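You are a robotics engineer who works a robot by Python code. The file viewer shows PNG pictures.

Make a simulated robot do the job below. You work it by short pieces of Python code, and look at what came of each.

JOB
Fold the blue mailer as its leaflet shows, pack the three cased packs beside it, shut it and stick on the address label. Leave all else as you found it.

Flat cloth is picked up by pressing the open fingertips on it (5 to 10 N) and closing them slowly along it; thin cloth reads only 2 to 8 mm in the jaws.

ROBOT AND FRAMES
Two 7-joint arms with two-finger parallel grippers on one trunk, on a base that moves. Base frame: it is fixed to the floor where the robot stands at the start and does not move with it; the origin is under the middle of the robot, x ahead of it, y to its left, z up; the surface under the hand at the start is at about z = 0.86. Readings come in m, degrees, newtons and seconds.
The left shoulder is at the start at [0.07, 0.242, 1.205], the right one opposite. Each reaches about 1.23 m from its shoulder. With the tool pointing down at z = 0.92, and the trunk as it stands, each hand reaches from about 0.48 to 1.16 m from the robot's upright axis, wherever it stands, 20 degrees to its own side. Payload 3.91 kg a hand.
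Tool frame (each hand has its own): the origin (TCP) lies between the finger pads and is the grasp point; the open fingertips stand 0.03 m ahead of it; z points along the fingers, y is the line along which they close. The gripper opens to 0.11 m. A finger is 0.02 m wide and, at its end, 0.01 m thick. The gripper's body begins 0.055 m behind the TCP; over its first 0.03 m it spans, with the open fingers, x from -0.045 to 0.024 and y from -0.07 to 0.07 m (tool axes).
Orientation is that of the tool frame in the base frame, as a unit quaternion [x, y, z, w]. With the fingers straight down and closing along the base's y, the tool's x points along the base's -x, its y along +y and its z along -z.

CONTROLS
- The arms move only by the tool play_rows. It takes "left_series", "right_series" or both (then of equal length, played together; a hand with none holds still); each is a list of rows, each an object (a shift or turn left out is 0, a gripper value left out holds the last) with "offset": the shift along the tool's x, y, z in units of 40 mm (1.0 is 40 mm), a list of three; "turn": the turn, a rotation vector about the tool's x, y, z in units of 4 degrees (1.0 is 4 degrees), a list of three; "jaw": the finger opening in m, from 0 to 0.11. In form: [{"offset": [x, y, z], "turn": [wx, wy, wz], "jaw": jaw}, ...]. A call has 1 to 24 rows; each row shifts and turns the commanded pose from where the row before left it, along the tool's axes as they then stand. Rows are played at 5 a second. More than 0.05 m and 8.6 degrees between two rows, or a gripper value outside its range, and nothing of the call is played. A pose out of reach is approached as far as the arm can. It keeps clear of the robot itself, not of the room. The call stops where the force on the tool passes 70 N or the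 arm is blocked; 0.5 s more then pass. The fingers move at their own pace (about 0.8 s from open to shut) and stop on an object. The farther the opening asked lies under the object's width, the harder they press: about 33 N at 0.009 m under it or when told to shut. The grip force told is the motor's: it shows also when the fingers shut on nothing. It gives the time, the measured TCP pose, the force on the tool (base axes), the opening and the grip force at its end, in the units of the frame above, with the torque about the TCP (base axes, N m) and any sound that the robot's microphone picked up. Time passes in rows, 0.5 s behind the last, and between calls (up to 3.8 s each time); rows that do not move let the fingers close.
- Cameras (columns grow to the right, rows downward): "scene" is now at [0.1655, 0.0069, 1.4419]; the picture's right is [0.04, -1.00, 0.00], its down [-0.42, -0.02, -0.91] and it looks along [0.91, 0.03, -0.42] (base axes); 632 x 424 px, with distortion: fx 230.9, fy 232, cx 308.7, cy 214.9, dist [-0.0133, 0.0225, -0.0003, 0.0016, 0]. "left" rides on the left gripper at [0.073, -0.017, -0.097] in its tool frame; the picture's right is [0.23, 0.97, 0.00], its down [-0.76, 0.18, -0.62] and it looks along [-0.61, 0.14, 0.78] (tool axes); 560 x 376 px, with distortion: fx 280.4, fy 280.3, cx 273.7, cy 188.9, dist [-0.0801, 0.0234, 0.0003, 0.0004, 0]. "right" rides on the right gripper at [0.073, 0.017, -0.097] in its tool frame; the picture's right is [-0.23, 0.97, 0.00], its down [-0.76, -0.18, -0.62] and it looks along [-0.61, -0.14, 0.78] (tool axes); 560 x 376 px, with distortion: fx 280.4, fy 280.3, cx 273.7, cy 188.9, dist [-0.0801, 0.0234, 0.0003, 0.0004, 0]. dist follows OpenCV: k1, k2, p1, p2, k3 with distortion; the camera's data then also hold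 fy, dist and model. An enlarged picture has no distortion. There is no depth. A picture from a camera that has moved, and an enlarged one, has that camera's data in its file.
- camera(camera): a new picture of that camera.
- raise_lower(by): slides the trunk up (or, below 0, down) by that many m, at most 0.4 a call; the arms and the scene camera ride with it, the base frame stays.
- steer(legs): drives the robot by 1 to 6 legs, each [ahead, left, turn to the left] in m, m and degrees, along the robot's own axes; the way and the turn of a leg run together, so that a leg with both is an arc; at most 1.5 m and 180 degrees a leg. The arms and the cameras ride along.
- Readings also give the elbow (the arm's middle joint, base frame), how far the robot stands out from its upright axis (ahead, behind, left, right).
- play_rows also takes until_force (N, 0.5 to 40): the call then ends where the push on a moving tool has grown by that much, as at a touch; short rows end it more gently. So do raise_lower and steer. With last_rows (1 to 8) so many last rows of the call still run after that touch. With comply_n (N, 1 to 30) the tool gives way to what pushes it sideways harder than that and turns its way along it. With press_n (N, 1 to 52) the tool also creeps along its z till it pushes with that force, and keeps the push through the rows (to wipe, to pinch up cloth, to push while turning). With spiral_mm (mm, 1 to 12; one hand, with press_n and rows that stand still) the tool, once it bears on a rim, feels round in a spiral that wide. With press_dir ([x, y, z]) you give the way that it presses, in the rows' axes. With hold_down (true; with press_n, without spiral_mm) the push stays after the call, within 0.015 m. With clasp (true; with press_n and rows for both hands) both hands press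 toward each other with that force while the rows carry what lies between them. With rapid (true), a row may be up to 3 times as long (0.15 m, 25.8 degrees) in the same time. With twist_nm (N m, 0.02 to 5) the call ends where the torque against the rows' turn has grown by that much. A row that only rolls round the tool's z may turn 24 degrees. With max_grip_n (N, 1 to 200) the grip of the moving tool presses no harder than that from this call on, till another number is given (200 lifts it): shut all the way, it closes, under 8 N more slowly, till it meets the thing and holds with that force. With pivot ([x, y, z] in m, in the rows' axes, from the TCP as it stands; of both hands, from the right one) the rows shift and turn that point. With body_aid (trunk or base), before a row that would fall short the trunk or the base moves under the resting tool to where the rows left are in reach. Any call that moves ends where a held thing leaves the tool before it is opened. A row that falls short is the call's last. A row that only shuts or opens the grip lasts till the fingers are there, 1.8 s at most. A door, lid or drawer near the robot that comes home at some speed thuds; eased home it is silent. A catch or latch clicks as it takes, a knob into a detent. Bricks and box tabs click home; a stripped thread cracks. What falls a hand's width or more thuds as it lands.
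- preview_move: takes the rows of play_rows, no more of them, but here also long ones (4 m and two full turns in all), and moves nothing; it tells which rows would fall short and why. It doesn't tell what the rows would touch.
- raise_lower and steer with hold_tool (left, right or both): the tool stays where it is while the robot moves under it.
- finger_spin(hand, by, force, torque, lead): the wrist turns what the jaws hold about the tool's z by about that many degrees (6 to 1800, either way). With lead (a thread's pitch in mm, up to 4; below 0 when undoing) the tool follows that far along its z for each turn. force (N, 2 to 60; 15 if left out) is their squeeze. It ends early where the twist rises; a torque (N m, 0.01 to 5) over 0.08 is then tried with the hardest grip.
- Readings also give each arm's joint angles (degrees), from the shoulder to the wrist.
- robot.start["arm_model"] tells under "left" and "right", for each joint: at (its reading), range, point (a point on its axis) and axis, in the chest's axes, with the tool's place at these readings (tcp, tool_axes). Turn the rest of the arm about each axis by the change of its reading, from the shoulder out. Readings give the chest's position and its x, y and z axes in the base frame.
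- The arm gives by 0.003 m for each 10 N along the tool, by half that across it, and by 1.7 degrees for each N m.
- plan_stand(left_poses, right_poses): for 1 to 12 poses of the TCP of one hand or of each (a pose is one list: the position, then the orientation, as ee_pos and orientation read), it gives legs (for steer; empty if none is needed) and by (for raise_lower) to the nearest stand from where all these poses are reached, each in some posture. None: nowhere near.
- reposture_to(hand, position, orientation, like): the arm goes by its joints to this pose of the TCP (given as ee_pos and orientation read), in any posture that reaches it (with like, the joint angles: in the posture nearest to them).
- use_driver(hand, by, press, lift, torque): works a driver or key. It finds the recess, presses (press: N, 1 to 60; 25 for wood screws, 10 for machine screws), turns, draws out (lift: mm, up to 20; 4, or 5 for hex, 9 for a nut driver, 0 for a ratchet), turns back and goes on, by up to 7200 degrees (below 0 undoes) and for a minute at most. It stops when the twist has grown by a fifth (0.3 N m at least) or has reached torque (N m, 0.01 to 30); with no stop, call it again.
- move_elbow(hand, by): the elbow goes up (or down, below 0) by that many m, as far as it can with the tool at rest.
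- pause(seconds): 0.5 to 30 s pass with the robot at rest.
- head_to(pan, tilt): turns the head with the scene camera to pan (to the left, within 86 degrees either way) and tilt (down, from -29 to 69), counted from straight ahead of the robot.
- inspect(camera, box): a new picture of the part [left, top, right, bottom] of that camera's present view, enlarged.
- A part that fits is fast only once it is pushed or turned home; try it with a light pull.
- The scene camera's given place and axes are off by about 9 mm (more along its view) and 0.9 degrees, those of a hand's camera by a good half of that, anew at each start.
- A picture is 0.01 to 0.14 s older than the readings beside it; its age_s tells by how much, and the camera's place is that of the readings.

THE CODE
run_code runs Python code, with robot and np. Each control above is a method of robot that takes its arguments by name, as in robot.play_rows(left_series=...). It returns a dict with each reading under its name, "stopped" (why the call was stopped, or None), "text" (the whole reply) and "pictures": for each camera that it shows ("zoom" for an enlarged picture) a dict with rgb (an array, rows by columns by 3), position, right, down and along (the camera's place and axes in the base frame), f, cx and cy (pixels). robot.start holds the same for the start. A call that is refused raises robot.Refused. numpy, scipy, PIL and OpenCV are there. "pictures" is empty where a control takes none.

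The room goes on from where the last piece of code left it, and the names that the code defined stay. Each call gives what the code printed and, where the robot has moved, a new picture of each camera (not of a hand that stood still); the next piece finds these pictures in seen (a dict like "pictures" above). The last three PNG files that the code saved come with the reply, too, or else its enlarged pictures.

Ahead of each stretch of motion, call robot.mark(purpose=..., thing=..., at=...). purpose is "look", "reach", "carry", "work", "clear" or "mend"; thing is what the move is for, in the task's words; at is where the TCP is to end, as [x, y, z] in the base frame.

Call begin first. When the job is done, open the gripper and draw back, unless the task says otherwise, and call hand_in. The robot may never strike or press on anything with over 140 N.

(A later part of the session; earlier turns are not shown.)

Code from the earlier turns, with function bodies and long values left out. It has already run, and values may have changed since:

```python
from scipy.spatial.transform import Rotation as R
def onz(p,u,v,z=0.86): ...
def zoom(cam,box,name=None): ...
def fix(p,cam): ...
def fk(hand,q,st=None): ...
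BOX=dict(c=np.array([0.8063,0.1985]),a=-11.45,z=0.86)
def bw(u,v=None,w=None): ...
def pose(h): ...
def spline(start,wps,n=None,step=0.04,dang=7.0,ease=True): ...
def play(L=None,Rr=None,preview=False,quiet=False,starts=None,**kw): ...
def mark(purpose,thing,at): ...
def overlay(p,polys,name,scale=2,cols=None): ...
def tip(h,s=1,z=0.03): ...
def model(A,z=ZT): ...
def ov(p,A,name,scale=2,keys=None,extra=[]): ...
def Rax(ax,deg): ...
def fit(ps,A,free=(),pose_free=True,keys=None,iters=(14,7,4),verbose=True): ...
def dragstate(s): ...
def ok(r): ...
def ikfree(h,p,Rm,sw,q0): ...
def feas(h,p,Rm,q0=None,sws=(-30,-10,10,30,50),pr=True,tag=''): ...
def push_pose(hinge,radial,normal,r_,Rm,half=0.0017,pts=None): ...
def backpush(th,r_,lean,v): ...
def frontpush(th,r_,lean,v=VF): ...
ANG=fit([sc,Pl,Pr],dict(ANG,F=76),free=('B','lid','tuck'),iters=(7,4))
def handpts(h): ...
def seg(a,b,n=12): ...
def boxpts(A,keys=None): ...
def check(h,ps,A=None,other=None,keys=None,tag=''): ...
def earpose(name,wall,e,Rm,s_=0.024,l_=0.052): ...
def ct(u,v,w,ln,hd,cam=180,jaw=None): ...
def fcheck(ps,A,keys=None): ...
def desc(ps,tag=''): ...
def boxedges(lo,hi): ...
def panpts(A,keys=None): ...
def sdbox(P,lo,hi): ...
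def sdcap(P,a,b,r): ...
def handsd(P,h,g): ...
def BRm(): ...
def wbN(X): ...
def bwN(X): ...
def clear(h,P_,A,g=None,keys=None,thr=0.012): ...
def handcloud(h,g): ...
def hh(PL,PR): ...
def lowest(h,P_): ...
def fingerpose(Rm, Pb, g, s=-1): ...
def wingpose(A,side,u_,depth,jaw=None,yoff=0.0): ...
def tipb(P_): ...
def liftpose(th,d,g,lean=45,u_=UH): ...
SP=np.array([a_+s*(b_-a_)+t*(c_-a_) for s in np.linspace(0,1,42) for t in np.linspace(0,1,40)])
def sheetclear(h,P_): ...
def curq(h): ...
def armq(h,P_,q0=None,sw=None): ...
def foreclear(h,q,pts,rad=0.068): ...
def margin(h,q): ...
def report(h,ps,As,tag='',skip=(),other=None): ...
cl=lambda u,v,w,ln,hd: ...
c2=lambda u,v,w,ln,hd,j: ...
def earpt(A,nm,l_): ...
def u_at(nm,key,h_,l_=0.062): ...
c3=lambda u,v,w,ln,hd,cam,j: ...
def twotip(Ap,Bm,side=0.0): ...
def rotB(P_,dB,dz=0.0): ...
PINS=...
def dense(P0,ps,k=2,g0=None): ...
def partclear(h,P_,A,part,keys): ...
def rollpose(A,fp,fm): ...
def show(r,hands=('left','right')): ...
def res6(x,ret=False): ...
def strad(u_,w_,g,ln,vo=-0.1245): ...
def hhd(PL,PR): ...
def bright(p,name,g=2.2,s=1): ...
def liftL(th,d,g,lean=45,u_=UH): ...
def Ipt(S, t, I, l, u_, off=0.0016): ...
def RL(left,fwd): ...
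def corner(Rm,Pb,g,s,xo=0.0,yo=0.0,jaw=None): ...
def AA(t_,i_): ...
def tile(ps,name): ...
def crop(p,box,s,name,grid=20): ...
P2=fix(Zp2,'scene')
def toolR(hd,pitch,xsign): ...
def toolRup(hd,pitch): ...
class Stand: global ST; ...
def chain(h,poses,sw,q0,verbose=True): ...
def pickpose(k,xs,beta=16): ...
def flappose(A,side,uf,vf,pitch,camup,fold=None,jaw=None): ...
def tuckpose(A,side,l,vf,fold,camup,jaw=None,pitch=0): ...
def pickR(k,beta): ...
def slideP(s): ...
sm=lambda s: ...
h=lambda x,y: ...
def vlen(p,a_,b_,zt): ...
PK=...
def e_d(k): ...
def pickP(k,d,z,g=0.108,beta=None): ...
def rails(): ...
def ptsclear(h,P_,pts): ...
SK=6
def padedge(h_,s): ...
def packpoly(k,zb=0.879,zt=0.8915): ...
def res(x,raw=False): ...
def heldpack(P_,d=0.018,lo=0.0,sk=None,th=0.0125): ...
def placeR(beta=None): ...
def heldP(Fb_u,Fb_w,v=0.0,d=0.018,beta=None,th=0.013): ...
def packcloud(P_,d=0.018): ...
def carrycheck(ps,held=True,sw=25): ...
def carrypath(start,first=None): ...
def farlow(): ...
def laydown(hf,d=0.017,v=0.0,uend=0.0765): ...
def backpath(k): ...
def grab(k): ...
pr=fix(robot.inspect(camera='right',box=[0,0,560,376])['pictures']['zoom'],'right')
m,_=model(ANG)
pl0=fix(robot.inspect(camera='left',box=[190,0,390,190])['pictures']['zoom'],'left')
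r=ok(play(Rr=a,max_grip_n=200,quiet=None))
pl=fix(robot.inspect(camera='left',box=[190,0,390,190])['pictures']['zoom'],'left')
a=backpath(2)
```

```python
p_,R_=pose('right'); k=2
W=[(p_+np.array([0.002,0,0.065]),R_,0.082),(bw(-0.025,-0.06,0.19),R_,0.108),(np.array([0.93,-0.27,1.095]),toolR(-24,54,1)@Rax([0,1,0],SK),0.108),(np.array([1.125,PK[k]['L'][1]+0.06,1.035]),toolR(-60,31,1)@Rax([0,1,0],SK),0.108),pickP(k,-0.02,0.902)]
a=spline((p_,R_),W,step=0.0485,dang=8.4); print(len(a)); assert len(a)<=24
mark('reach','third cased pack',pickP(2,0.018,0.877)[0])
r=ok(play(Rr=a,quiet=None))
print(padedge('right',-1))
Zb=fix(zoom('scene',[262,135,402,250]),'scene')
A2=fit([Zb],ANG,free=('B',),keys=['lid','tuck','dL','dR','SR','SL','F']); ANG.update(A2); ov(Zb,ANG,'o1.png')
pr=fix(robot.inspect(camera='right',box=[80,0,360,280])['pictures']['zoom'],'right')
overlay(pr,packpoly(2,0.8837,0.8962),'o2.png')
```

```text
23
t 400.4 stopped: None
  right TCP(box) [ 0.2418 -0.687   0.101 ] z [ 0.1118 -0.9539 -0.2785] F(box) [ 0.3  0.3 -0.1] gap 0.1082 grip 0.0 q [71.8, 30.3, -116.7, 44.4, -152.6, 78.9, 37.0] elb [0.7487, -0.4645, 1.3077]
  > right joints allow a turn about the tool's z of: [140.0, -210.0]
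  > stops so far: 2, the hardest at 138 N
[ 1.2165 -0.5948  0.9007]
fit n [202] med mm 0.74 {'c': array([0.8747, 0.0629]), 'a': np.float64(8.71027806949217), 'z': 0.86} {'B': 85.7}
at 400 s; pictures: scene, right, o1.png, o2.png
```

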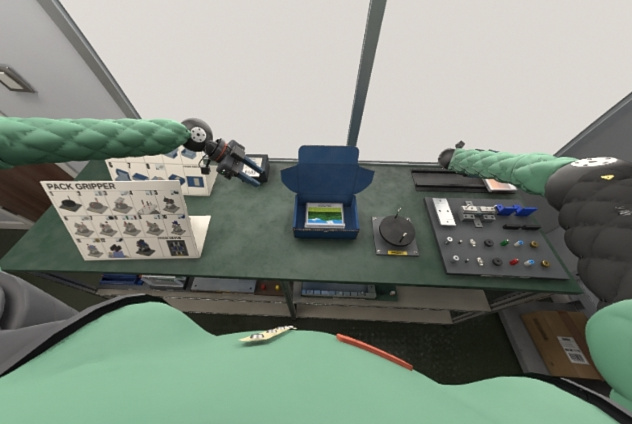

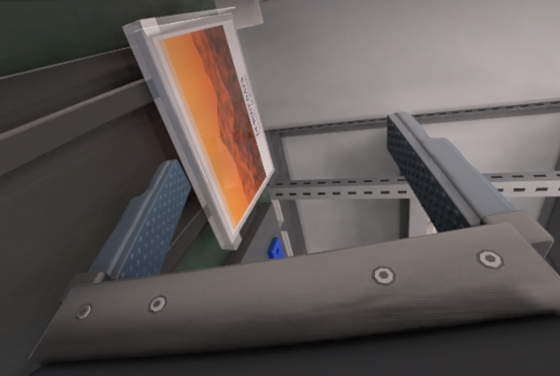

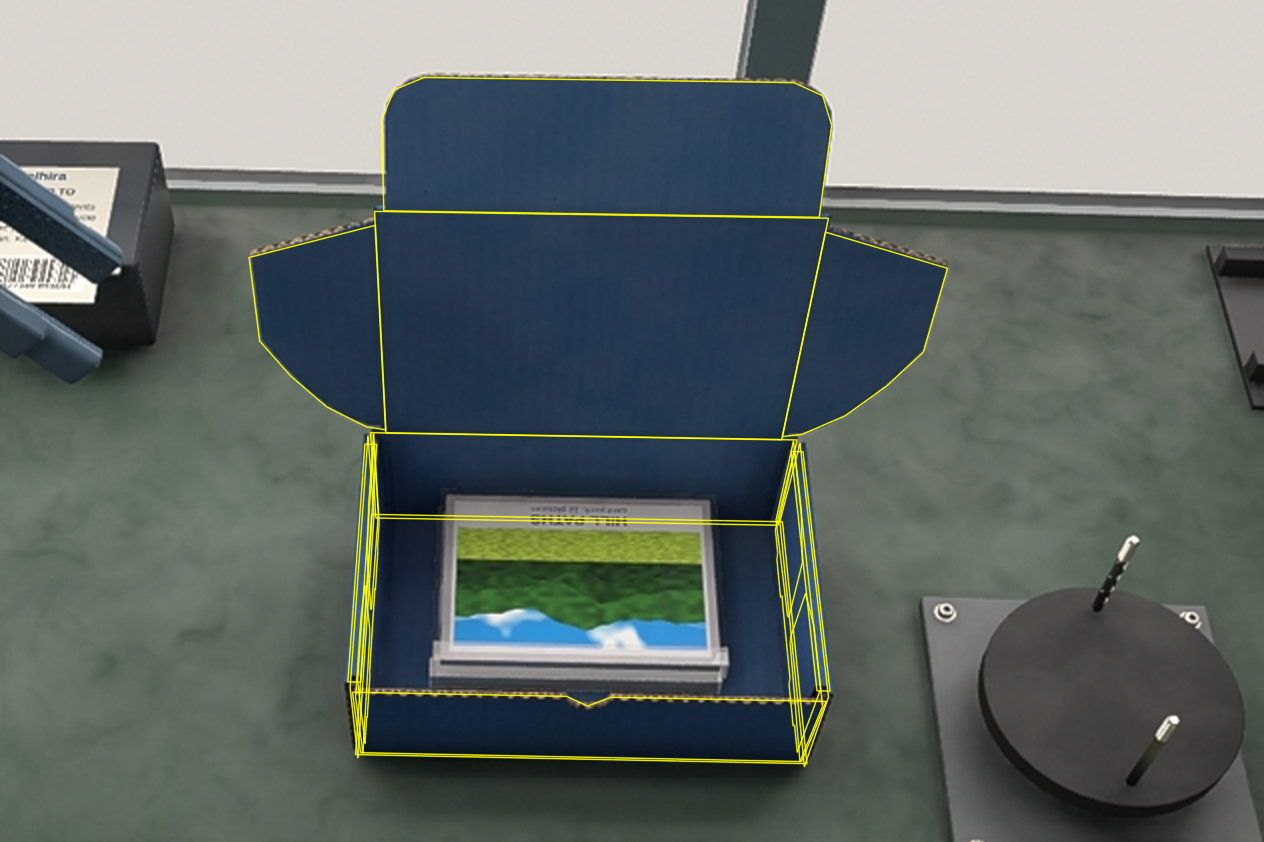

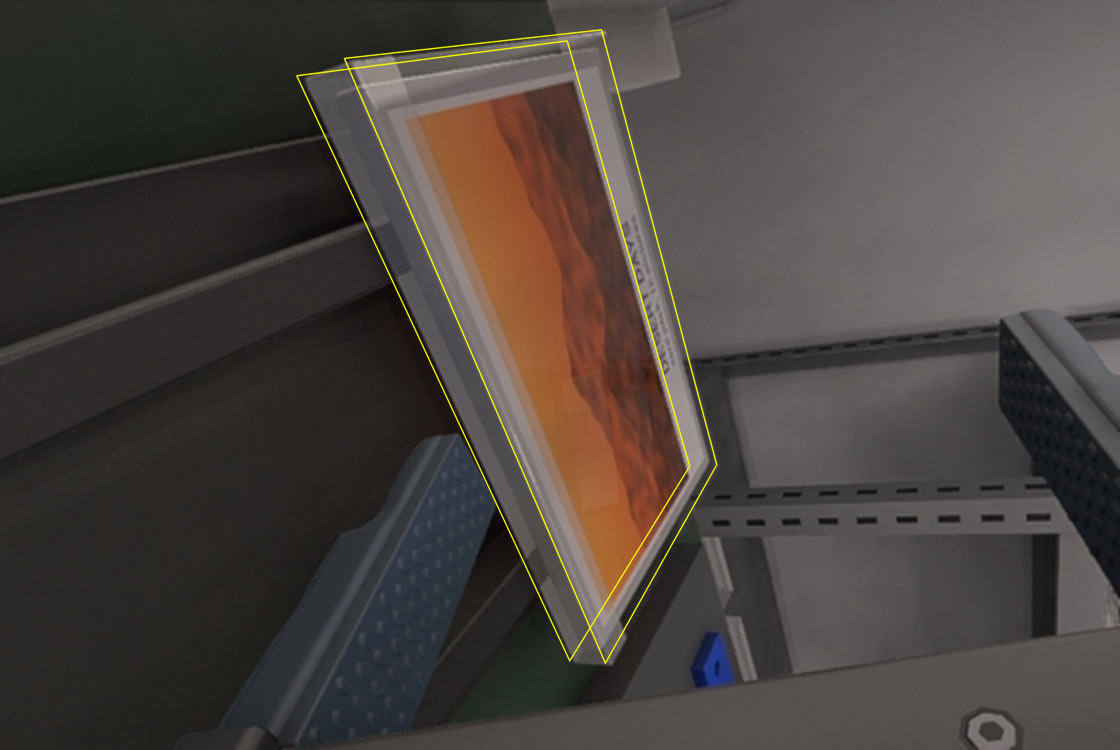

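```python
X=onz(P2,597.7,287.5,0.8655); print(X,'rail end beyond pack left edge',(X[:2]-PK[2]['L'])@e_d(2)[:2])
a=[pickP(2,-0.013,0.893),pickP(2,-0.007,0.884),pickP(2,-0.003,0.879),pickP(2,0.002,0.8775),pickP(2,0.008,0.8773),pickP(2,0.014,0.8773),pickP(2,0.0185,0.8773)]
r=play(Rr=a,until_force=6,quiet=None)
pe=padedge('right',-1); print(pe)
Zc=fix(zoom('right',[110,90,290,260]),'right'); bright(Zc,'c1.png',2.2,2)
```

```text
[ 1.1664 -0.7459  0.8655] rail end beyond pack left edge 0.12153394603671556
t 402.7 stopped: None
  right TCP(box) [ 0.2347 -0.7276  0.0778] z [ 0.1054 -0.9578 -0.2674] F(box) [ 0.2 -0.8 -0.5] gap 0.1082 grip 0.0 q [69.0, 27.4, -118.7, 34.1, -150.7, 72.2, 36.4] elb [0.7489, -0.44, 1.2819]
  > right joints allow a turn about the tool's z of: [140.0, -210.0]
  > stops so far: 2, the hardest at 138 N
[ 1.2222 -0.6343  0.8777]
at 403 s; pictures: scene, right, c1.png
```

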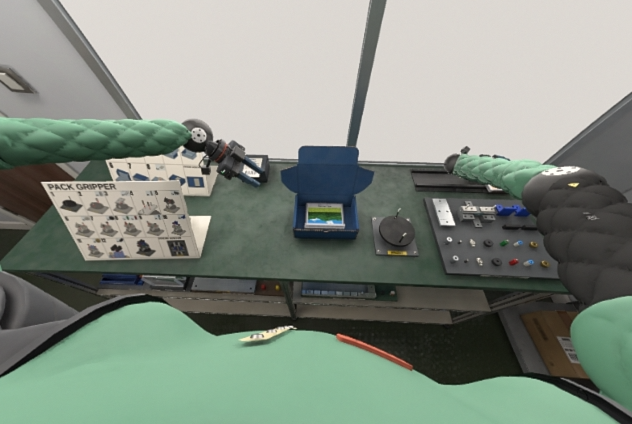

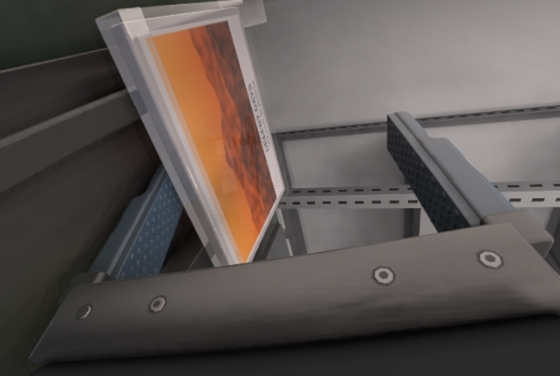

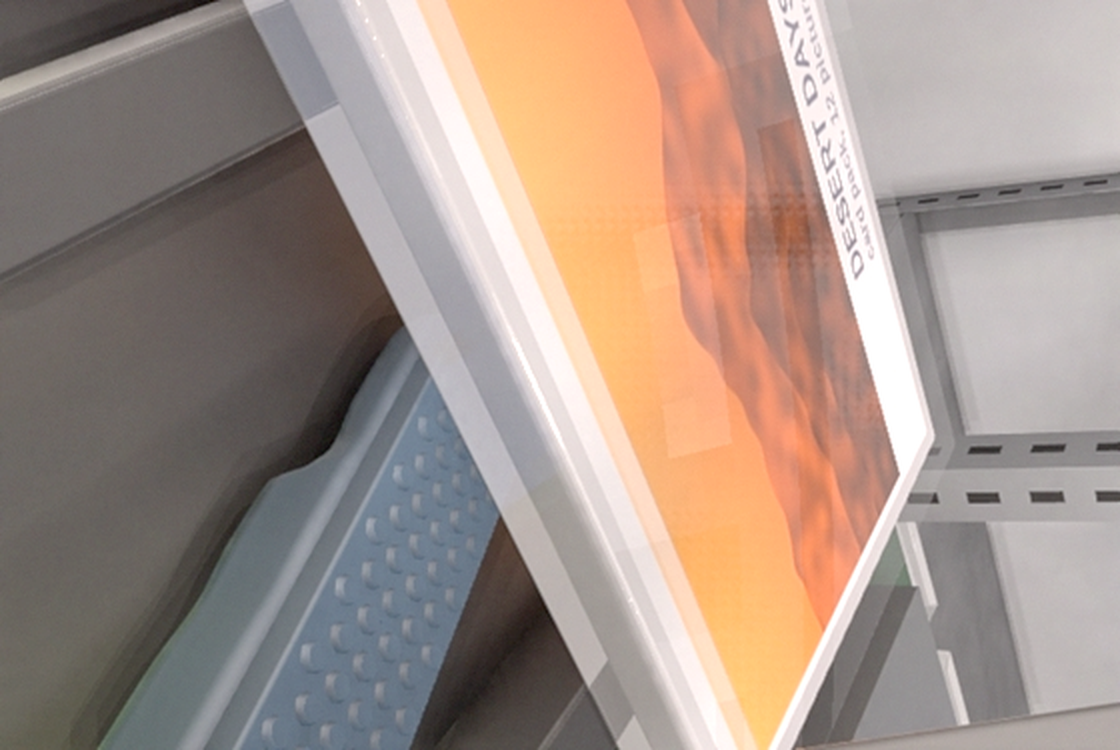

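```python
p_,R_=pose('right')
r=ok(play(Rr=[(p_,R_,0.0)],max_grip_n=24,quiet=None))
assert 0.011<r['right_finger_gap']<0.015, r['right_finger_gap']
p_,R_=pose('right'); up=(p_+np.array([-0.002,0,0.012]),R_,0.0)
W=[(p_+np.array([-0.015,0.005,0.05]),R_,0.0),(np.array([1.12,-0.55,1.055]),toolR(-56,32,1)@Rax([0,1,0],SK),0.0),(np.array([0.89,-0.25,1.145]),toolR(-19,60,1)@Rax([0,1,0],SK),0.0),heldP(0.005,0.125,-0.055,beta=71),heldP(0.052,0.066,0.0)]
a=[up]+spline(up[:2],W,step=0.048,dang=8.3); print(len(a)); carrycheck(a)
pr=fix(robot.inspect(camera='right',box=[0,0,560,376])['pictures']['zoom'],'right'); overlay(pr,heldpack(pose('right')),'o2.png')
pv=play(Rr=a[:24],preview=True)
```

```text
t 406.6 stopped: None
  right TCP(box) [ 0.2361 -0.7273  0.077 ] z [ 0.1001 -0.9556 -0.2771] F(box) [0.1 0.1 0.4] gap 0.013 grip 19.9 q [69.0, 27.2, -118.5, 33.7, -150.3, 72.0, 36.1] elb [0.7498, -0.4384, 1.2828]
  > right joints allow a turn about the tool's z of: [140.0, -210.0]
  > stops so far: 2, the hardest at 138 N
24
[ 1.216 -0.62   0.949] pack-box 570 pins 491 low 47 {} {} fore 283 hh 682 dep 0.589 8
[ 1.209 -0.618  0.974] pack-box 563 pins 485 low 72 {} {} fore 294 hh 674 dep 0.582 8
[ 1.192 -0.609  1.002] pack-box 555 pins 475 low 94 {} {} fore 300 hh 661 dep 0.56 8
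[ 1.172 -0.595  1.022] pack-box 540 pins 463 low 105 {} {} fore 292 hh 648 dep 0.531 8
[ 1.151 -0.577  1.037] pack-box 511 pins 447 low 113 {} {} fore 283 hh 639 dep 0.5 8
[ 1.128 -0.557  1.051] pack-box 473 pins 422 low 119 {} {} fore 280 hh 634 dep 0.469 8
[ 1.104 -0.535  1.064] pack-box 434 pins 391 low 126 {} {} fore 277 hh 628 dep 0.441 9
[ 1.076 -0.509  1.078] pack-box 393 pins 352 low 134 {} {} fore 273 hh 617 dep 0.413 11
[ 1.046 -0.479  1.092] pack-box 349 pins 309 low 141 {} {} fore 271 hh 603 dep 0.382 13
[ 1.014 -0.446  1.105] pack-box 303 pins 265 low 149 {} {} fore 272 hh 589 dep 0.351 15
[ 0.983 -0.41   1.117] pack-box 259 pins 225 low 157 {} {} fore 275 hh 575 dep 0.322 15
[ 0.954 -0.373  1.128] pack-box 218 pins 189 low 163 {} {} fore 279 hh 546 dep 0.295 13
[ 0.928 -0.335  1.137] pack-box 183 pins 151 low 168 {} {} fore 284 hh 512 dep 0.275 12
[ 0.907 -0.296  1.142] pack-box 145 pins 112 low 171 {} {} fore 286 hh 478 dep 0.259 12
[ 0.892 -0.258  1.145] pack-box 107 pins 82 low 172 {} {} fore 282 hh 446 dep 0.249 13
[ 0.882 -0.218  1.144] pack-box 67 pins 63 low 169 {} {} fore 268 hh 410 dep 0.244 14
[ 0.874 -0.173  1.141] pack-box 44 pins 51 low 163 {} {} fore 250 hh 368 dep 0.241 16
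[ 0.866 -0.127  1.135] pack-box 52 pins 44 low 156 {} {} fore 232 hh 324 dep 0.241 16
[ 0.86  -0.081  1.128] pack-box 60 pins 61 low 147 {} {} fore 216 hh 282 dep 0.242 17
[ 0.855 -0.038  1.118] pack-box 62 pins 99 low 137 {} {} fore 200 hh 241 dep 0.245 19
[ 0.854 -0.001  1.108] pack-box 50 pins 138 low 125 {} {} fore 185 hh 206 dep 0.253 22
[0.864 0.03  1.087] pack-box 31 pins 168 low 104 {} {} fore 160 hh 170 dep 0.268 22
[0.884 0.052 1.062] pack-box 27 pins 189 low 79 {} {} fore 127 hh 142 dep 0.291 22
[0.894 0.063 1.049] pack-box 20 pins 198 low 66 {} {} fore 110 hh 131 dep 0.303 22
preview 24 every row is in reach
at 407 s; pictures: scene, right, o2.png
```

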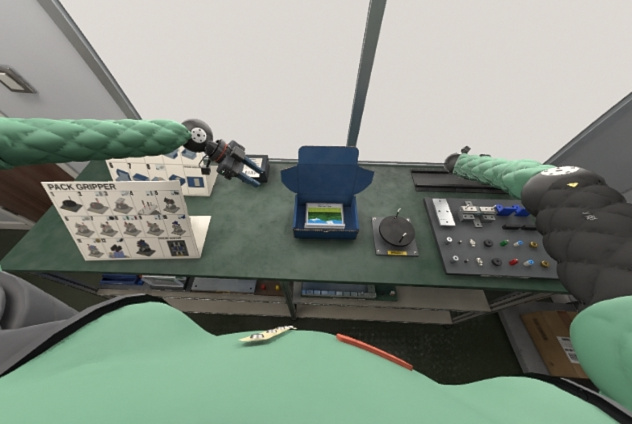

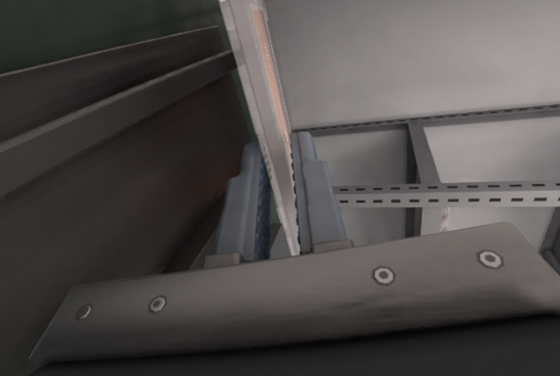

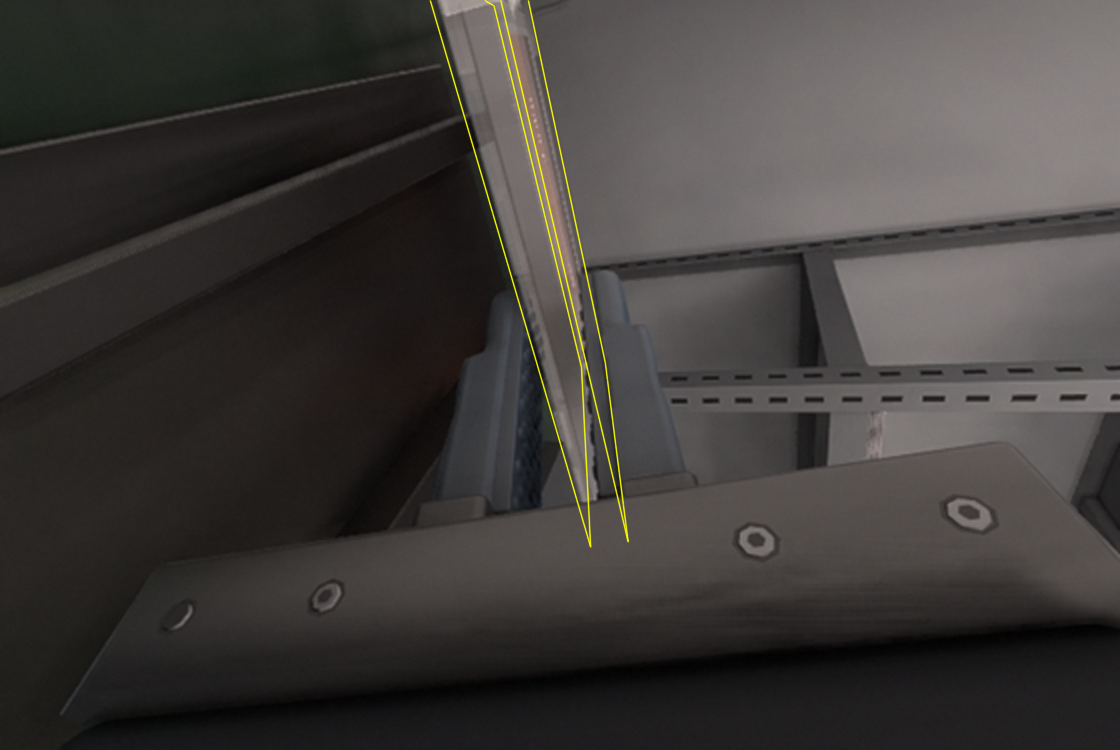

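```python
mark('carry','third cased pack',heldP(0.063,0.034)[0])
r=ok(play(Rr=a,quiet=None)); assert 0.011<r['right_finger_gap']<0.015
m,_=model(ANG)
r=play(Rr=[heldP(0.058,0.055),heldP(0.062,0.045)]+[heldP(0.063,w_) for w_ in (0.039,0.036,0.0335,0.031,0.0285,0.026)],until_force=4,quiet=None)
print(farlow())
pl=fix(robot.inspect(camera='left',box=[190,0,390,190])['pictures']['zoom'],'left'); overlay(pl,[bw(v) for v in m.values()]+heldpack(pose('right')),'o3.png')
```

```text
t 411.9 stopped: None
  right TCP(box) [ 0.0158 -0.0015  0.1857] z [ 0.3059  0.1001 -0.9468] F(box) [ 0.1  0.3 -1.1] gap 0.013 grip 19.4 q [89.9, 24.3, -118.7, 112.7, -123.0, 57.0, 2.0] elb [0.7984, -0.4131, 1.4586]
  > right joints allow a turn about the tool's z of: [230.0, -190.0]
  > stops so far: 2, the hardest at 138 N
t 414.3 stopped: stopped in row 7 (right hand): the force on the tool changed by as much as was asked; the commanded pose now lies on the row's line, as far along as the tool got
  right TCP(box) [ 0.0309 -0.0034  0.1557] z [ 0.3127  0.1037 -0.9442] F(box) [-1.2 -0.1 -1.4] gap 0.013 grip 19.8 q [87.5, 23.9, -118.8, 109.5, -124.5, 55.3, 0.8] elb [0.7992, -0.4101, 1.4366]
  > right joints allow a turn about the tool's z of: [230.0, -190.0]
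  > stops so far: 2, the hardest at 138 N
  > stopped in row 7 (right hand): the force on the tool changed by as much as was asked; the commanded pose now lies on the row's line, as far along as the tool got
  EXTRA {'stopped in row 7 (right hand)': "the force on the tool changed by as much as was asked; the commanded pose now lies on the row's line, as far along as the tool got"}
[ 0.0647 -0.0004  0.0333]
at 414 s; pictures: scene, right, o3.png
```

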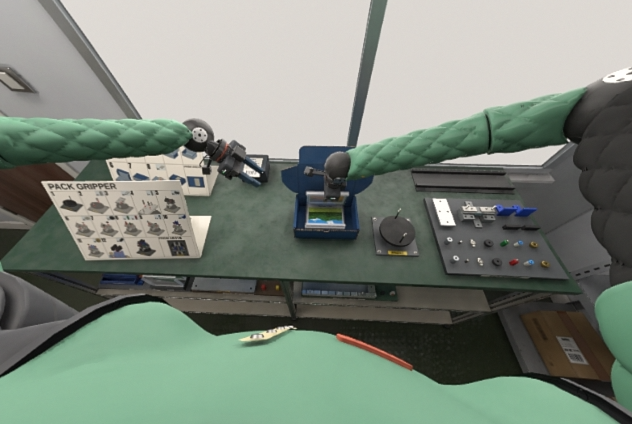

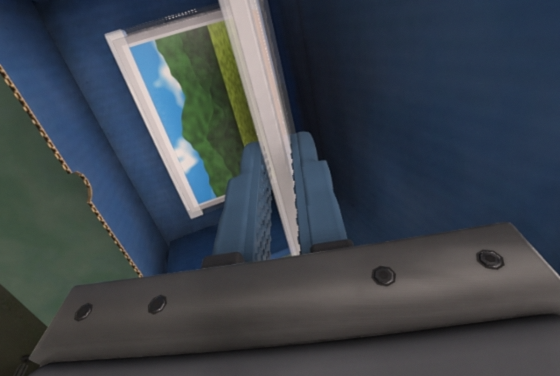

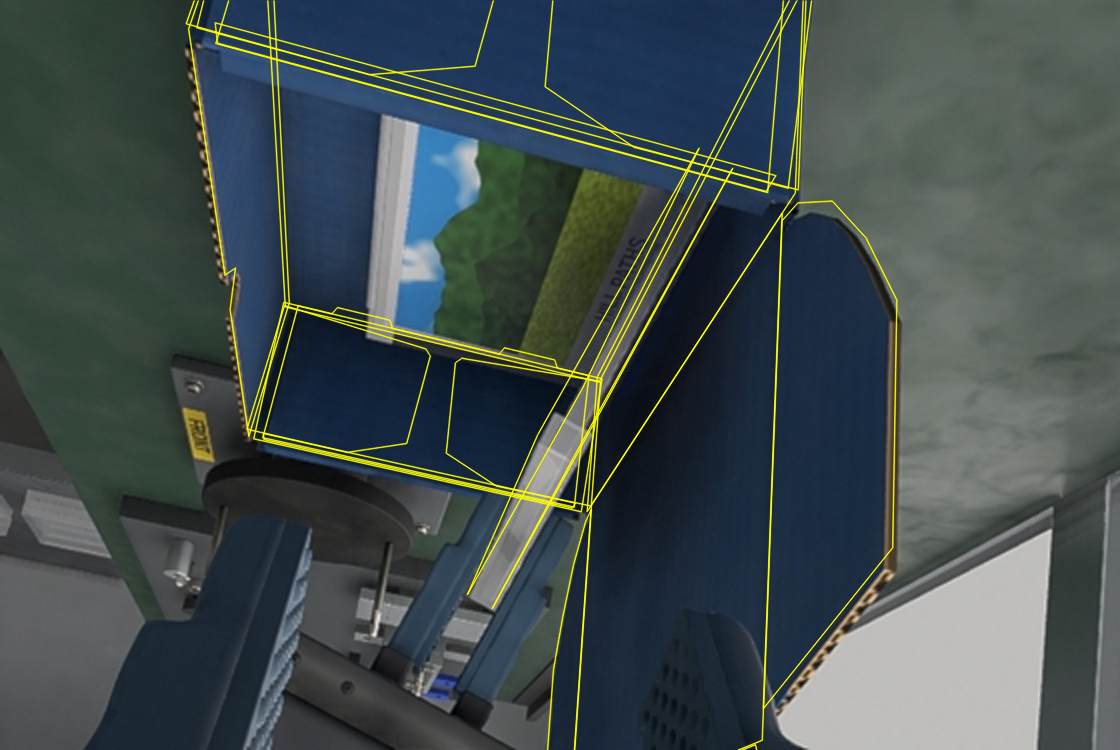

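```python
a=laydown(0.0332,uend=0.0755)
mark('carry','third cased pack (lay it flat)',a[-1][0])
r=ok(play(Rr=a,max_grip_n=200,quiet=None))
print(tip('right',-1))
pl=fix(robot.inspect(camera='left',box=[190,0,390,190])['pictures']['zoom'],'left'); overlay(pl,[bw(v) for v in m.values()],'o3.png')
Zb=fix(zoom('scene',[262,135,402,250]),'scene')
A2=fit([Zb],ANG,free=('B','tuck'),keys=['lid','tuck','dL','dR','SR','SL','F']); ANG.update(A2); ov(Zb,ANG,'o1.png')
```

```text
t 417.5 stopped: None
  right TCP(box) [-0.0162 -0.0023  0.0801] z [ 0.3039  0.1043 -0.947 ] F(box) [-0.7 -0.3 -0.2] gap 0.0823 grip 0.1 q [80.8, 23.5, -120.7, 109.4, -133.1, 55.3, 6.0] elb [0.7943, -0.405, 1.3773]
  > right joints allow a turn about the tool's z of: [220.0, -200.0]
  > stops so far: 2, the hardest at 138 N
[-0.0462  0.0011  0.0391]
fit n [185] med mm 0.6 {'c': array([0.8754, 0.0631]), 'a': np.float64(8.330262434325553), 'z': 0.86} {'B': 85.2, 'tuck': -12.3}
at 418 s; pictures: scene, right, o3.png, o1.png
```

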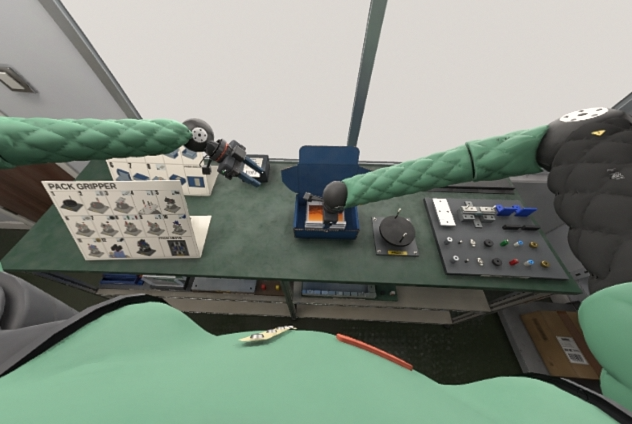

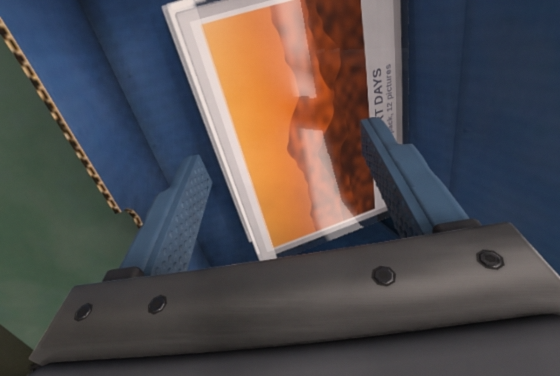

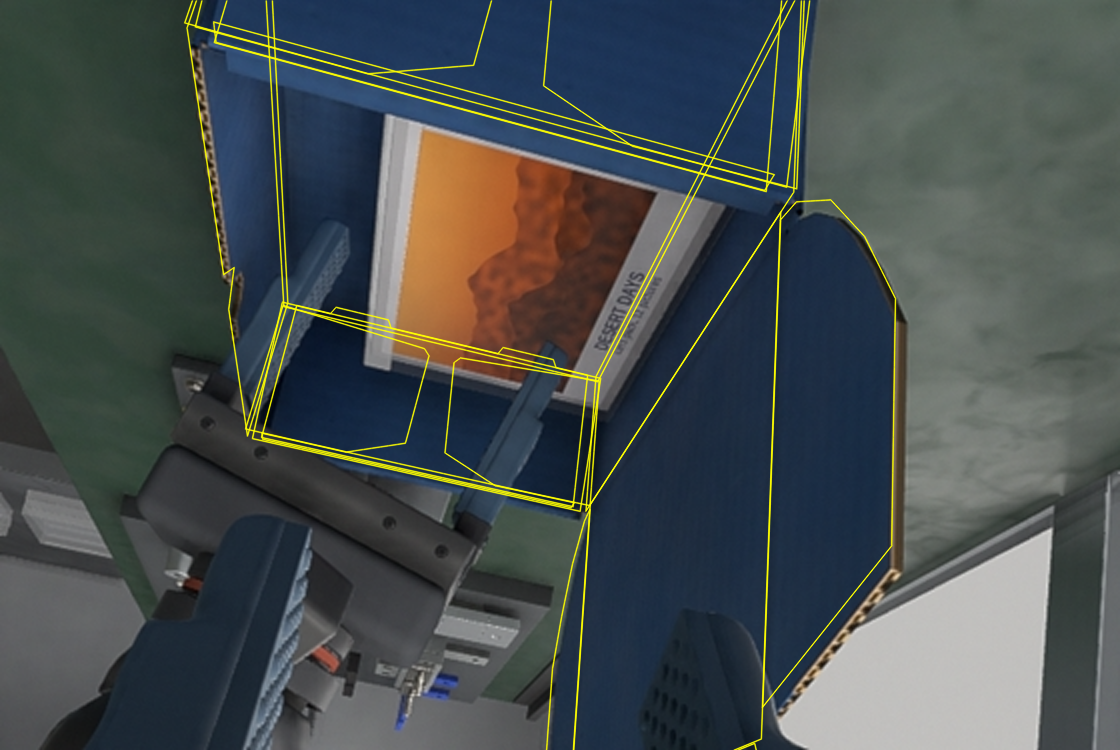

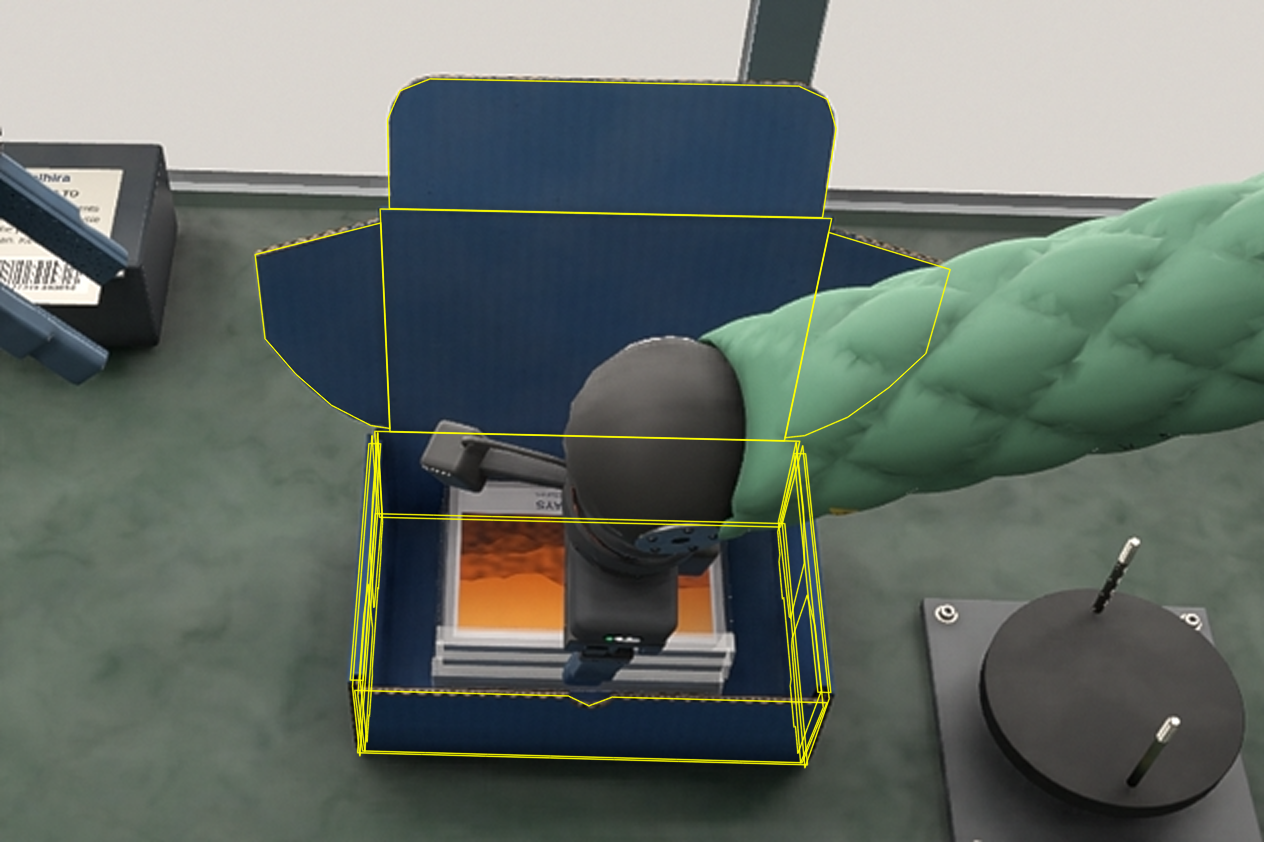

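```python
pl=fix(robot.inspect(camera='left',box=[160,0,420,260])['pictures']['zoom'],'left')
B0=dict(BOX)
for z_ in (0.86,0.862,0.864,0.866,0.868):
    BOX.update(B0); BOX['z']=z_; print(z_,end=' '); A2=fit([Zb,pl],ANG,free=('B','tuck','lid'),keys=['lid','tuck','dL','dR','SR','SL','F'])
BOX.update(B0); BOX['z']=0.864; A2=fit([Zb,pl],ANG,free=('B','tuck','lid'),keys=['lid','tuck','dL','dR','SR','SL','F']); ov(pl,A2,'o2.png'); ov(Zb,A2,'o1.png')
```

```text
0.86 fit n [185, 104] med mm 0.93 {'c': array([0.8759, 0.0632]), 'a': np.float64(8.439363567089554), 'z': 0.86} {'B': 84.4, 'tuck': -13.4, 'lid': 1.3}
0.862 fit n [183, 113] med mm 1.1 {'c': array([0.8746, 0.0631]), 'a': np.float64(8.70804098679168), 'z': 0.862} {'B': 83.9, 'tuck': -13.2, 'lid': 2.2}
0.864 fit n [184, 93] med mm 0.89 {'c': array([0.8731, 0.062 ]), 'a': np.float64(9.06834654963459), 'z': 0.864} {'B': 83.5, 'tuck': -9.1, 'lid': 2.0}
0.866 fit n [184, 74] med mm 1.01 {'c': array([0.8719, 0.0634]), 'a': np.float64(9.197561769240533), 'z': 0.866} {'B': 83.0, 'tuck': -7.0, 'lid': 2.7}
0.868 fit n [178, 84] med mm 1.32 {'c': array([0.8708, 0.0626]), 'a': np.float64(9.231166452247942), 'z': 0.868} {'B': 82.5, 'tuck': -3.0, 'lid': 2.6}
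fit n [184, 93] med mm 0.89 {'c': array([0.8731, 0.062 ]), 'a': np.float64(9.06834654963459), 'z': 0.864} {'B': 83.5, 'tuck': -9.1, 'lid': 2.0}
at 418 s; pictures: o2.png, o1.png
```

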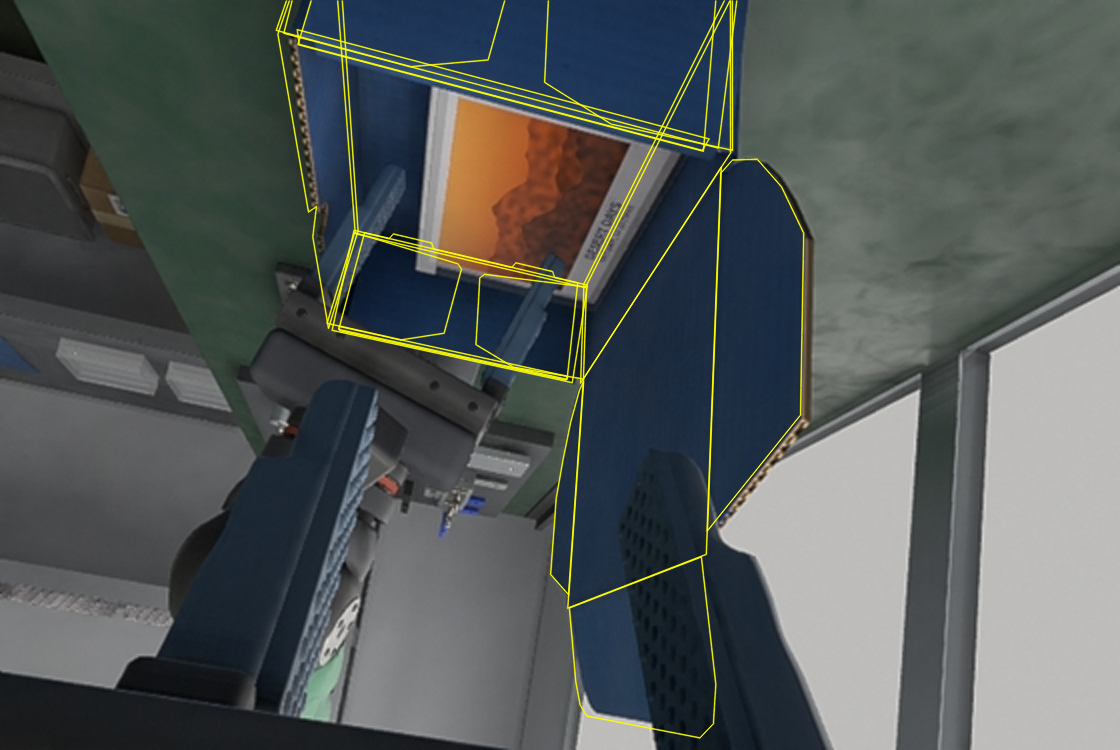

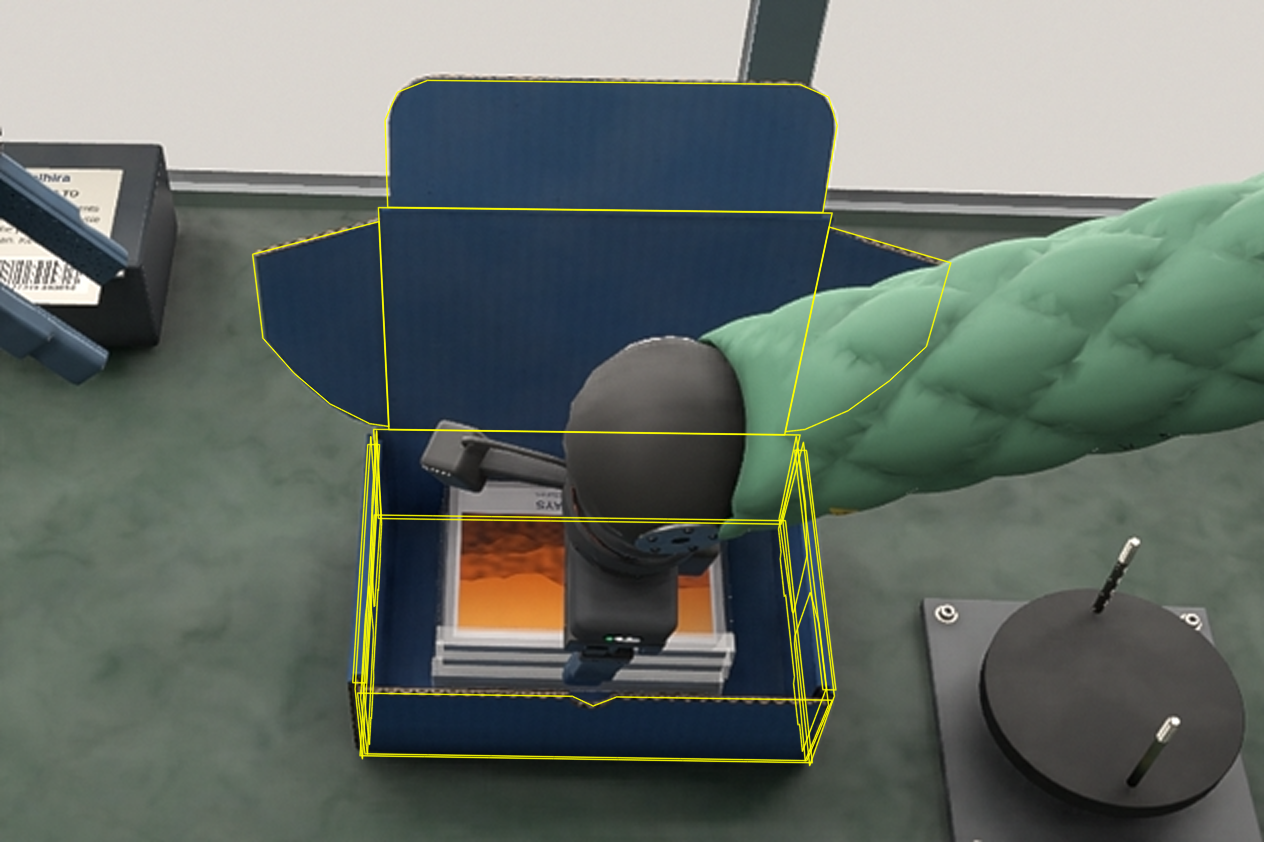

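```python
BOX.update(B0); ANG.update(B=85.2,lid=0,tuck=-12.3)
DZK=np.array([0,0,0.003])
def K(P_,jaw='keep'): return (P_[0]+DZK,P_[1],P_[2] if jaw=='keep' else jaw)
def chk(h_,ps,As,other=None,skip=(),sw=None,q=None):
    for i,(P_,A) in enumerate(zip(ps,As)):
        q=armq(h_,P_,q,sw=sw); Pm=(P_[0]-DZK,P_[1],P_[2]); e=np.linalg.norm(fk(h_,q)[1]-P_[0])
        lp=bwN(np.vstack(list(panpts(A,['lid','tuck','dL','dR']).values())))
        c={k:float(v) for k,v in clear(h_,Pm,A).items() if not (k[0]=='f' and k.split('/')[1] in skip)}
        o=other[i] if isinstance(other,list) else other
        print(i,tipb(Pm),c,ptsclear(h_,Pm,np.vstack([PINS,SP])),'low',int(min(lowest(h_,Pm))),'fore',min(foreclear(h_,q,lp),foreclear(h_,q,SP),foreclear(h_,q,PINS)),'m',margin(h_,q),np.round(q[3:]).astype(int).tolist(),'' if o is None else (hh(P_,o) if h_=='left' else hh(o,P_)),'ERR' if e>0.002 else '')
    return q
LT=0.036
Tpre=K(tuckpose(ANG,'R',LT,0.125,-12.3,False,0.04)); Tin=K(tuckpose(ANG,'R',LT,0.090,-12.3,False,0.04))
p_,R_=pose('right')
W=[(p_+np.array([0.0,0,0.06]),R_@Rax([0,0,1],6),0.04),c3(-0.025,-0.07,0.17,18,225,50,0.04),c3(0.01,-0.14,0.25,42,265,-5,0.04),c3(0.07,-0.15,0.272,72,270,-62,0.04),Tpre]
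a=spline((p_,R_),W,step=0.04,dang=8.4); print(len(a))
q=chk('right',a+[Tin],[ANG]*(len(a)+1),other=pose('left')+(0.05,),sw=22)
fs=[-5,10,25,40,55,70,85,100,118]
q=chk('right',[K(tuckpose(ANG,'R',LT,0.090,f_,False,0.003)) for f_ in fs],[dict(ANG,tuck=f_) for f_ in fs],skip=('tuck',),sw=22,q=q)
```

```text
29
0 [-0.008  0.001  0.074] {} {} low 64 fore 114 m 22 [110, -130, 52, 11] 124 
1 [-0.008  0.001  0.109] {} {} low 99 fore 125 m 23 [112, -127, 53, 15] 123 
2 [-0.01  -0.006  0.127] {} {} low 118 fore 128 m 23 [114, -124, 52, 20] 139 
3 [-0.015 -0.023  0.141] {} {} low 133 fore 132 m 23 [115, -122, 51, 25] 169 
4 [-0.02  -0.045  0.152] {} {} low 145 fore 136 m 23 [117, -120, 49, 30] 203 
5 [-0.024 -0.064  0.162] {} {} low 157 fore 142 m 23 [118, -118, 47, 35] 236 
6 [-0.026 -0.076  0.173] {} {} low 169 fore 145 m 23 [118, -113, 45, 38] 263 
7 [-0.027 -0.088  0.185] {} {} low 178 fore 147 m 23 [118, -106, 42, 38] 278 
8 [-0.024 -0.099  0.197] {} {} low 187 fore 151 m 23 [117, -99, 40, 37] 292 
9 [-0.02 -0.11  0.21] {} {} low 197 fore 158 m 23 [117, -91, 37, 36] 301 
10 [-0.014 -0.12   0.221] {} {} low 206 fore 165 m 23 [115, -82, 36, 34] 311 
11 [-0.008 -0.128  0.231] {} {} low 214 fore 173 m 23 [114, -74, 34, 33] 321 
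12 [-0.    -0.135  0.239] {} {} low 221 fore 181 m 23 [113, -65, 33, 31] 329 
13 [ 0.007 -0.139  0.245] {} {} low 226 fore 187 m 23 [111, -57, 31, 30] 335 
14 [ 0.013 -0.141  0.249] {} {} low 227 fore 189 m 24 [110, -49, 32, 29] 338 
15 [ 0.02  -0.143  0.252] {} {} low 229 fore 188 m 24 [107, -40, 34, 28] 340 
16 [ 0.027 -0.144  0.255] {} {} low 230 fore 184 m 25 [105, -32, 36, 27] 344 
17 [ 0.035 -0.146  0.258] {} {} low 233 fore 181 m 25 [103, -25, 39, 28] 347 
18 [ 0.043 -0.147  0.261] {} {} low 235 fore 178 m 26 [101, -18, 41, 29] 351 
19 [ 0.051 -0.148  0.264] {} {} low 233 fore 175 m 26 [99, -13, 42, 31] 356 
20 [ 0.059 -0.149  0.266] {} {} low 221 fore 172 m 27 [97, -7, 44, 33] 360 
21 [ 0.067 -0.15   0.268] {} {} low 208 fore 169 m 27 [96, -1, 45, 36] 365 
22 [ 0.074 -0.15   0.27 ] {} {} low 198 fore 165 m 28 [94, 2, 47, 40] 368 
23 [ 0.08  -0.148  0.27 ] {} {} low 188 fore 158 m 28 [92, 5, 50, 46] 366 
24 [ 0.087 -0.144  0.269] {} {} low 180 fore 150 m 29 [90, 9, 53, 51] 363 
25 [ 0.094 -0.139  0.268] {} {} low 172 fore 141 m 29 [88, 12, 55, 56] 358 
26 [ 0.101 -0.133  0.266] {} {} low 164 fore 130 m 29 [86, 15, 57, 61] 353 
27 [ 0.106 -0.128  0.264] {} {} low 160 fore 121 m 30 [85, 18, 58, 65] 348 
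28 [ 0.109 -0.125  0.262] {} {} low 158 fore 117 m 30 [85, 20, 58, 67] 345 
29 [ 0.109 -0.09   0.262] {} {} low 158 fore 85 m 29 [86, 22, 56, 66] 310 
0 [ 0.105 -0.09   0.263] {} {} low 154 fore 85 m 29 [87, 22, 55, 58]  
1 [ 0.095 -0.09   0.264] {} {} low 150 fore 85 m 29 [88, 22, 55, 43]  
2 [ 0.086 -0.09   0.262] {} {} low 148 fore 85 m 28 [89, 22, 54, 27]  
3 [ 0.078 -0.09   0.257] {} {} low 150 fore 83 m 28 [90, 22, 54, 11]  
4 [ 0.071 -0.09   0.251] {} {} low 155 fore 82 m 28 [91, 22, 53, -4]  
5 [ 0.066 -0.09   0.243] {} {} low 162 fore 80 m 28 [91, 22, 53, -20]  
6 [ 0.063 -0.09   0.234] {} {} low 172 fore 77 m 28 [91, 22, 53, -35]  
7 [ 0.063 -0.09   0.225] {'body/dR': 1.2} {} low 162 fore 69 m 29 [90, 21, 54, -51]  
8 [ 0.066 -0.09   0.214] {'body/dR': 0.1} {} low 140 fore 61 m 29 [88, 21, 54, -69]
at 418 s; pictures: none, as the robot has not moved
```

```python
rv=R.from_matrix(R_.T@Tpre[1]).as_rotvec(); print(np.degrees(np.linalg.norm(rv)),np.round(rv/np.linalg.norm(rv),2))
if rv[2]<0: rv=rv*(1-2*np.pi/np.linalg.norm(rv))
def geo(s): return R_@R.from_rotvec(rv*s).as_matrix()
def tp(T,Rm,g): return (bw(*T)+DZK-0.03*Rm[:,2],Rm,g)
W=[tp((-0.008,0.0,0.11),geo(0.04),0.04),tp((-0.015,-0.06,0.17),geo(0.17),0.04),tp((0.01,-0.13,0.24),geo(0.45),0.04),tp((0.075,-0.145,0.268),geo(0.8),0.04),Tpre]
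a=spline((p_,R_),W,step=0.045,dang=8.45,ease=False); print(len(a))
q=chk('right',a,[ANG]*len(a),other=pose('left')+(0.05,),sw=22)
pv=play(Rr=a[:24],preview=True)
```

```text
154.2557215409772 [-0.65  0.21 -0.73]
25
0 [-0.008  0.     0.097] {} {} low 88 fore 109 m 23 [110, -122, 53, 8] 119 
1 [-0.009 -0.005  0.125] {} {} low 120 fore 102 m 24 [110, -112, 55, 7] 126 
2 [-0.012 -0.025  0.146] {} {} low 144 fore 94 m 25 [110, -102, 56, 6] 150 
3 [-0.014 -0.049  0.162] {} {} low 159 fore 86 m 26 [109, -93, 58, 4] 180 
4 [-0.015 -0.066  0.175] {} {} low 170 fore 78 m 26 [107, -84, 61, 3] 205 
5 [-0.014 -0.079  0.188] {} {} low 180 fore 71 m 27 [105, -76, 63, 3] 229 
6 [-0.012 -0.092  0.201] {'cam/tuck': 3.0} {} low 189 fore 68 m 27 [102, -69, 66, 3] 254 
7 [-0.008 -0.104  0.212] {'cam/tuck': -7.4} {} low 198 fore 69 m 28 [99, -62, 70, 3] 281 
8 [-0.003 -0.114  0.222] {'cam/tuck': -4.1} {} low 206 fore 73 m 28 [96, -56, 73, 5] 299 
9 [ 0.002 -0.122  0.231] {'cam/tuck': 10.2} {} low 212 fore 79 m 28 [93, -50, 76, 7] 312 
10 [ 0.007 -0.128  0.238] {} {} low 217 fore 87 m 29 [90, -45, 79, 9] 318 
11 [ 0.013 -0.132  0.242] {} {} low 220 fore 94 m 29 [88, -39, 81, 12] 321 
12 [ 0.02  -0.135  0.246] {} {} low 223 fore 104 m 29 [85, -34, 83, 16] 325 
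13 [ 0.027 -0.138  0.25 ] {} {} low 227 fore 115 m 29 [82, -29, 85, 20] 329 
14 [ 0.035 -0.14   0.254] {} {} low 218 fore 128 m 29 [80, -24, 86, 24] 333 
15 [ 0.043 -0.142  0.258] {} {} low 207 fore 137 m 29 [78, -19, 86, 29] 337 
16 [ 0.051 -0.144  0.261] {} {} low 196 fore 139 m 29 [77, -15, 86, 33] 342 
17 [ 0.059 -0.145  0.264] {} {} low 186 fore 140 m 30 [76, -10, 85, 38] 346 
18 [ 0.067 -0.145  0.266] {} {} low 178 fore 141 m 31 [76, -6, 84, 43] 351 
19 [ 0.074 -0.145  0.268] {} {} low 172 fore 141 m 31 [77, -1, 81, 48] 355 
20 [ 0.082 -0.144  0.269] {} {} low 167 fore 140 m 31 [77, 3, 78, 53] 357 
21 [ 0.089 -0.14   0.269] {} {} low 162 fore 136 m 31 [79, 7, 74, 57] 358 
22 [ 0.096 -0.136  0.267] {} {} low 159 fore 131 m 30 [80, 11, 69, 61] 358 
23 [ 0.103 -0.131  0.265] {} {} low 157 fore 124 m 30 [82, 15, 64, 64] 353 
24 [ 0.109 -0.125  0.262] {} {} low 158 fore 117 m 30 [85, 20, 58, 67] 345 
preview 24 every row is in reach
at 418 s; pictures: scene
```

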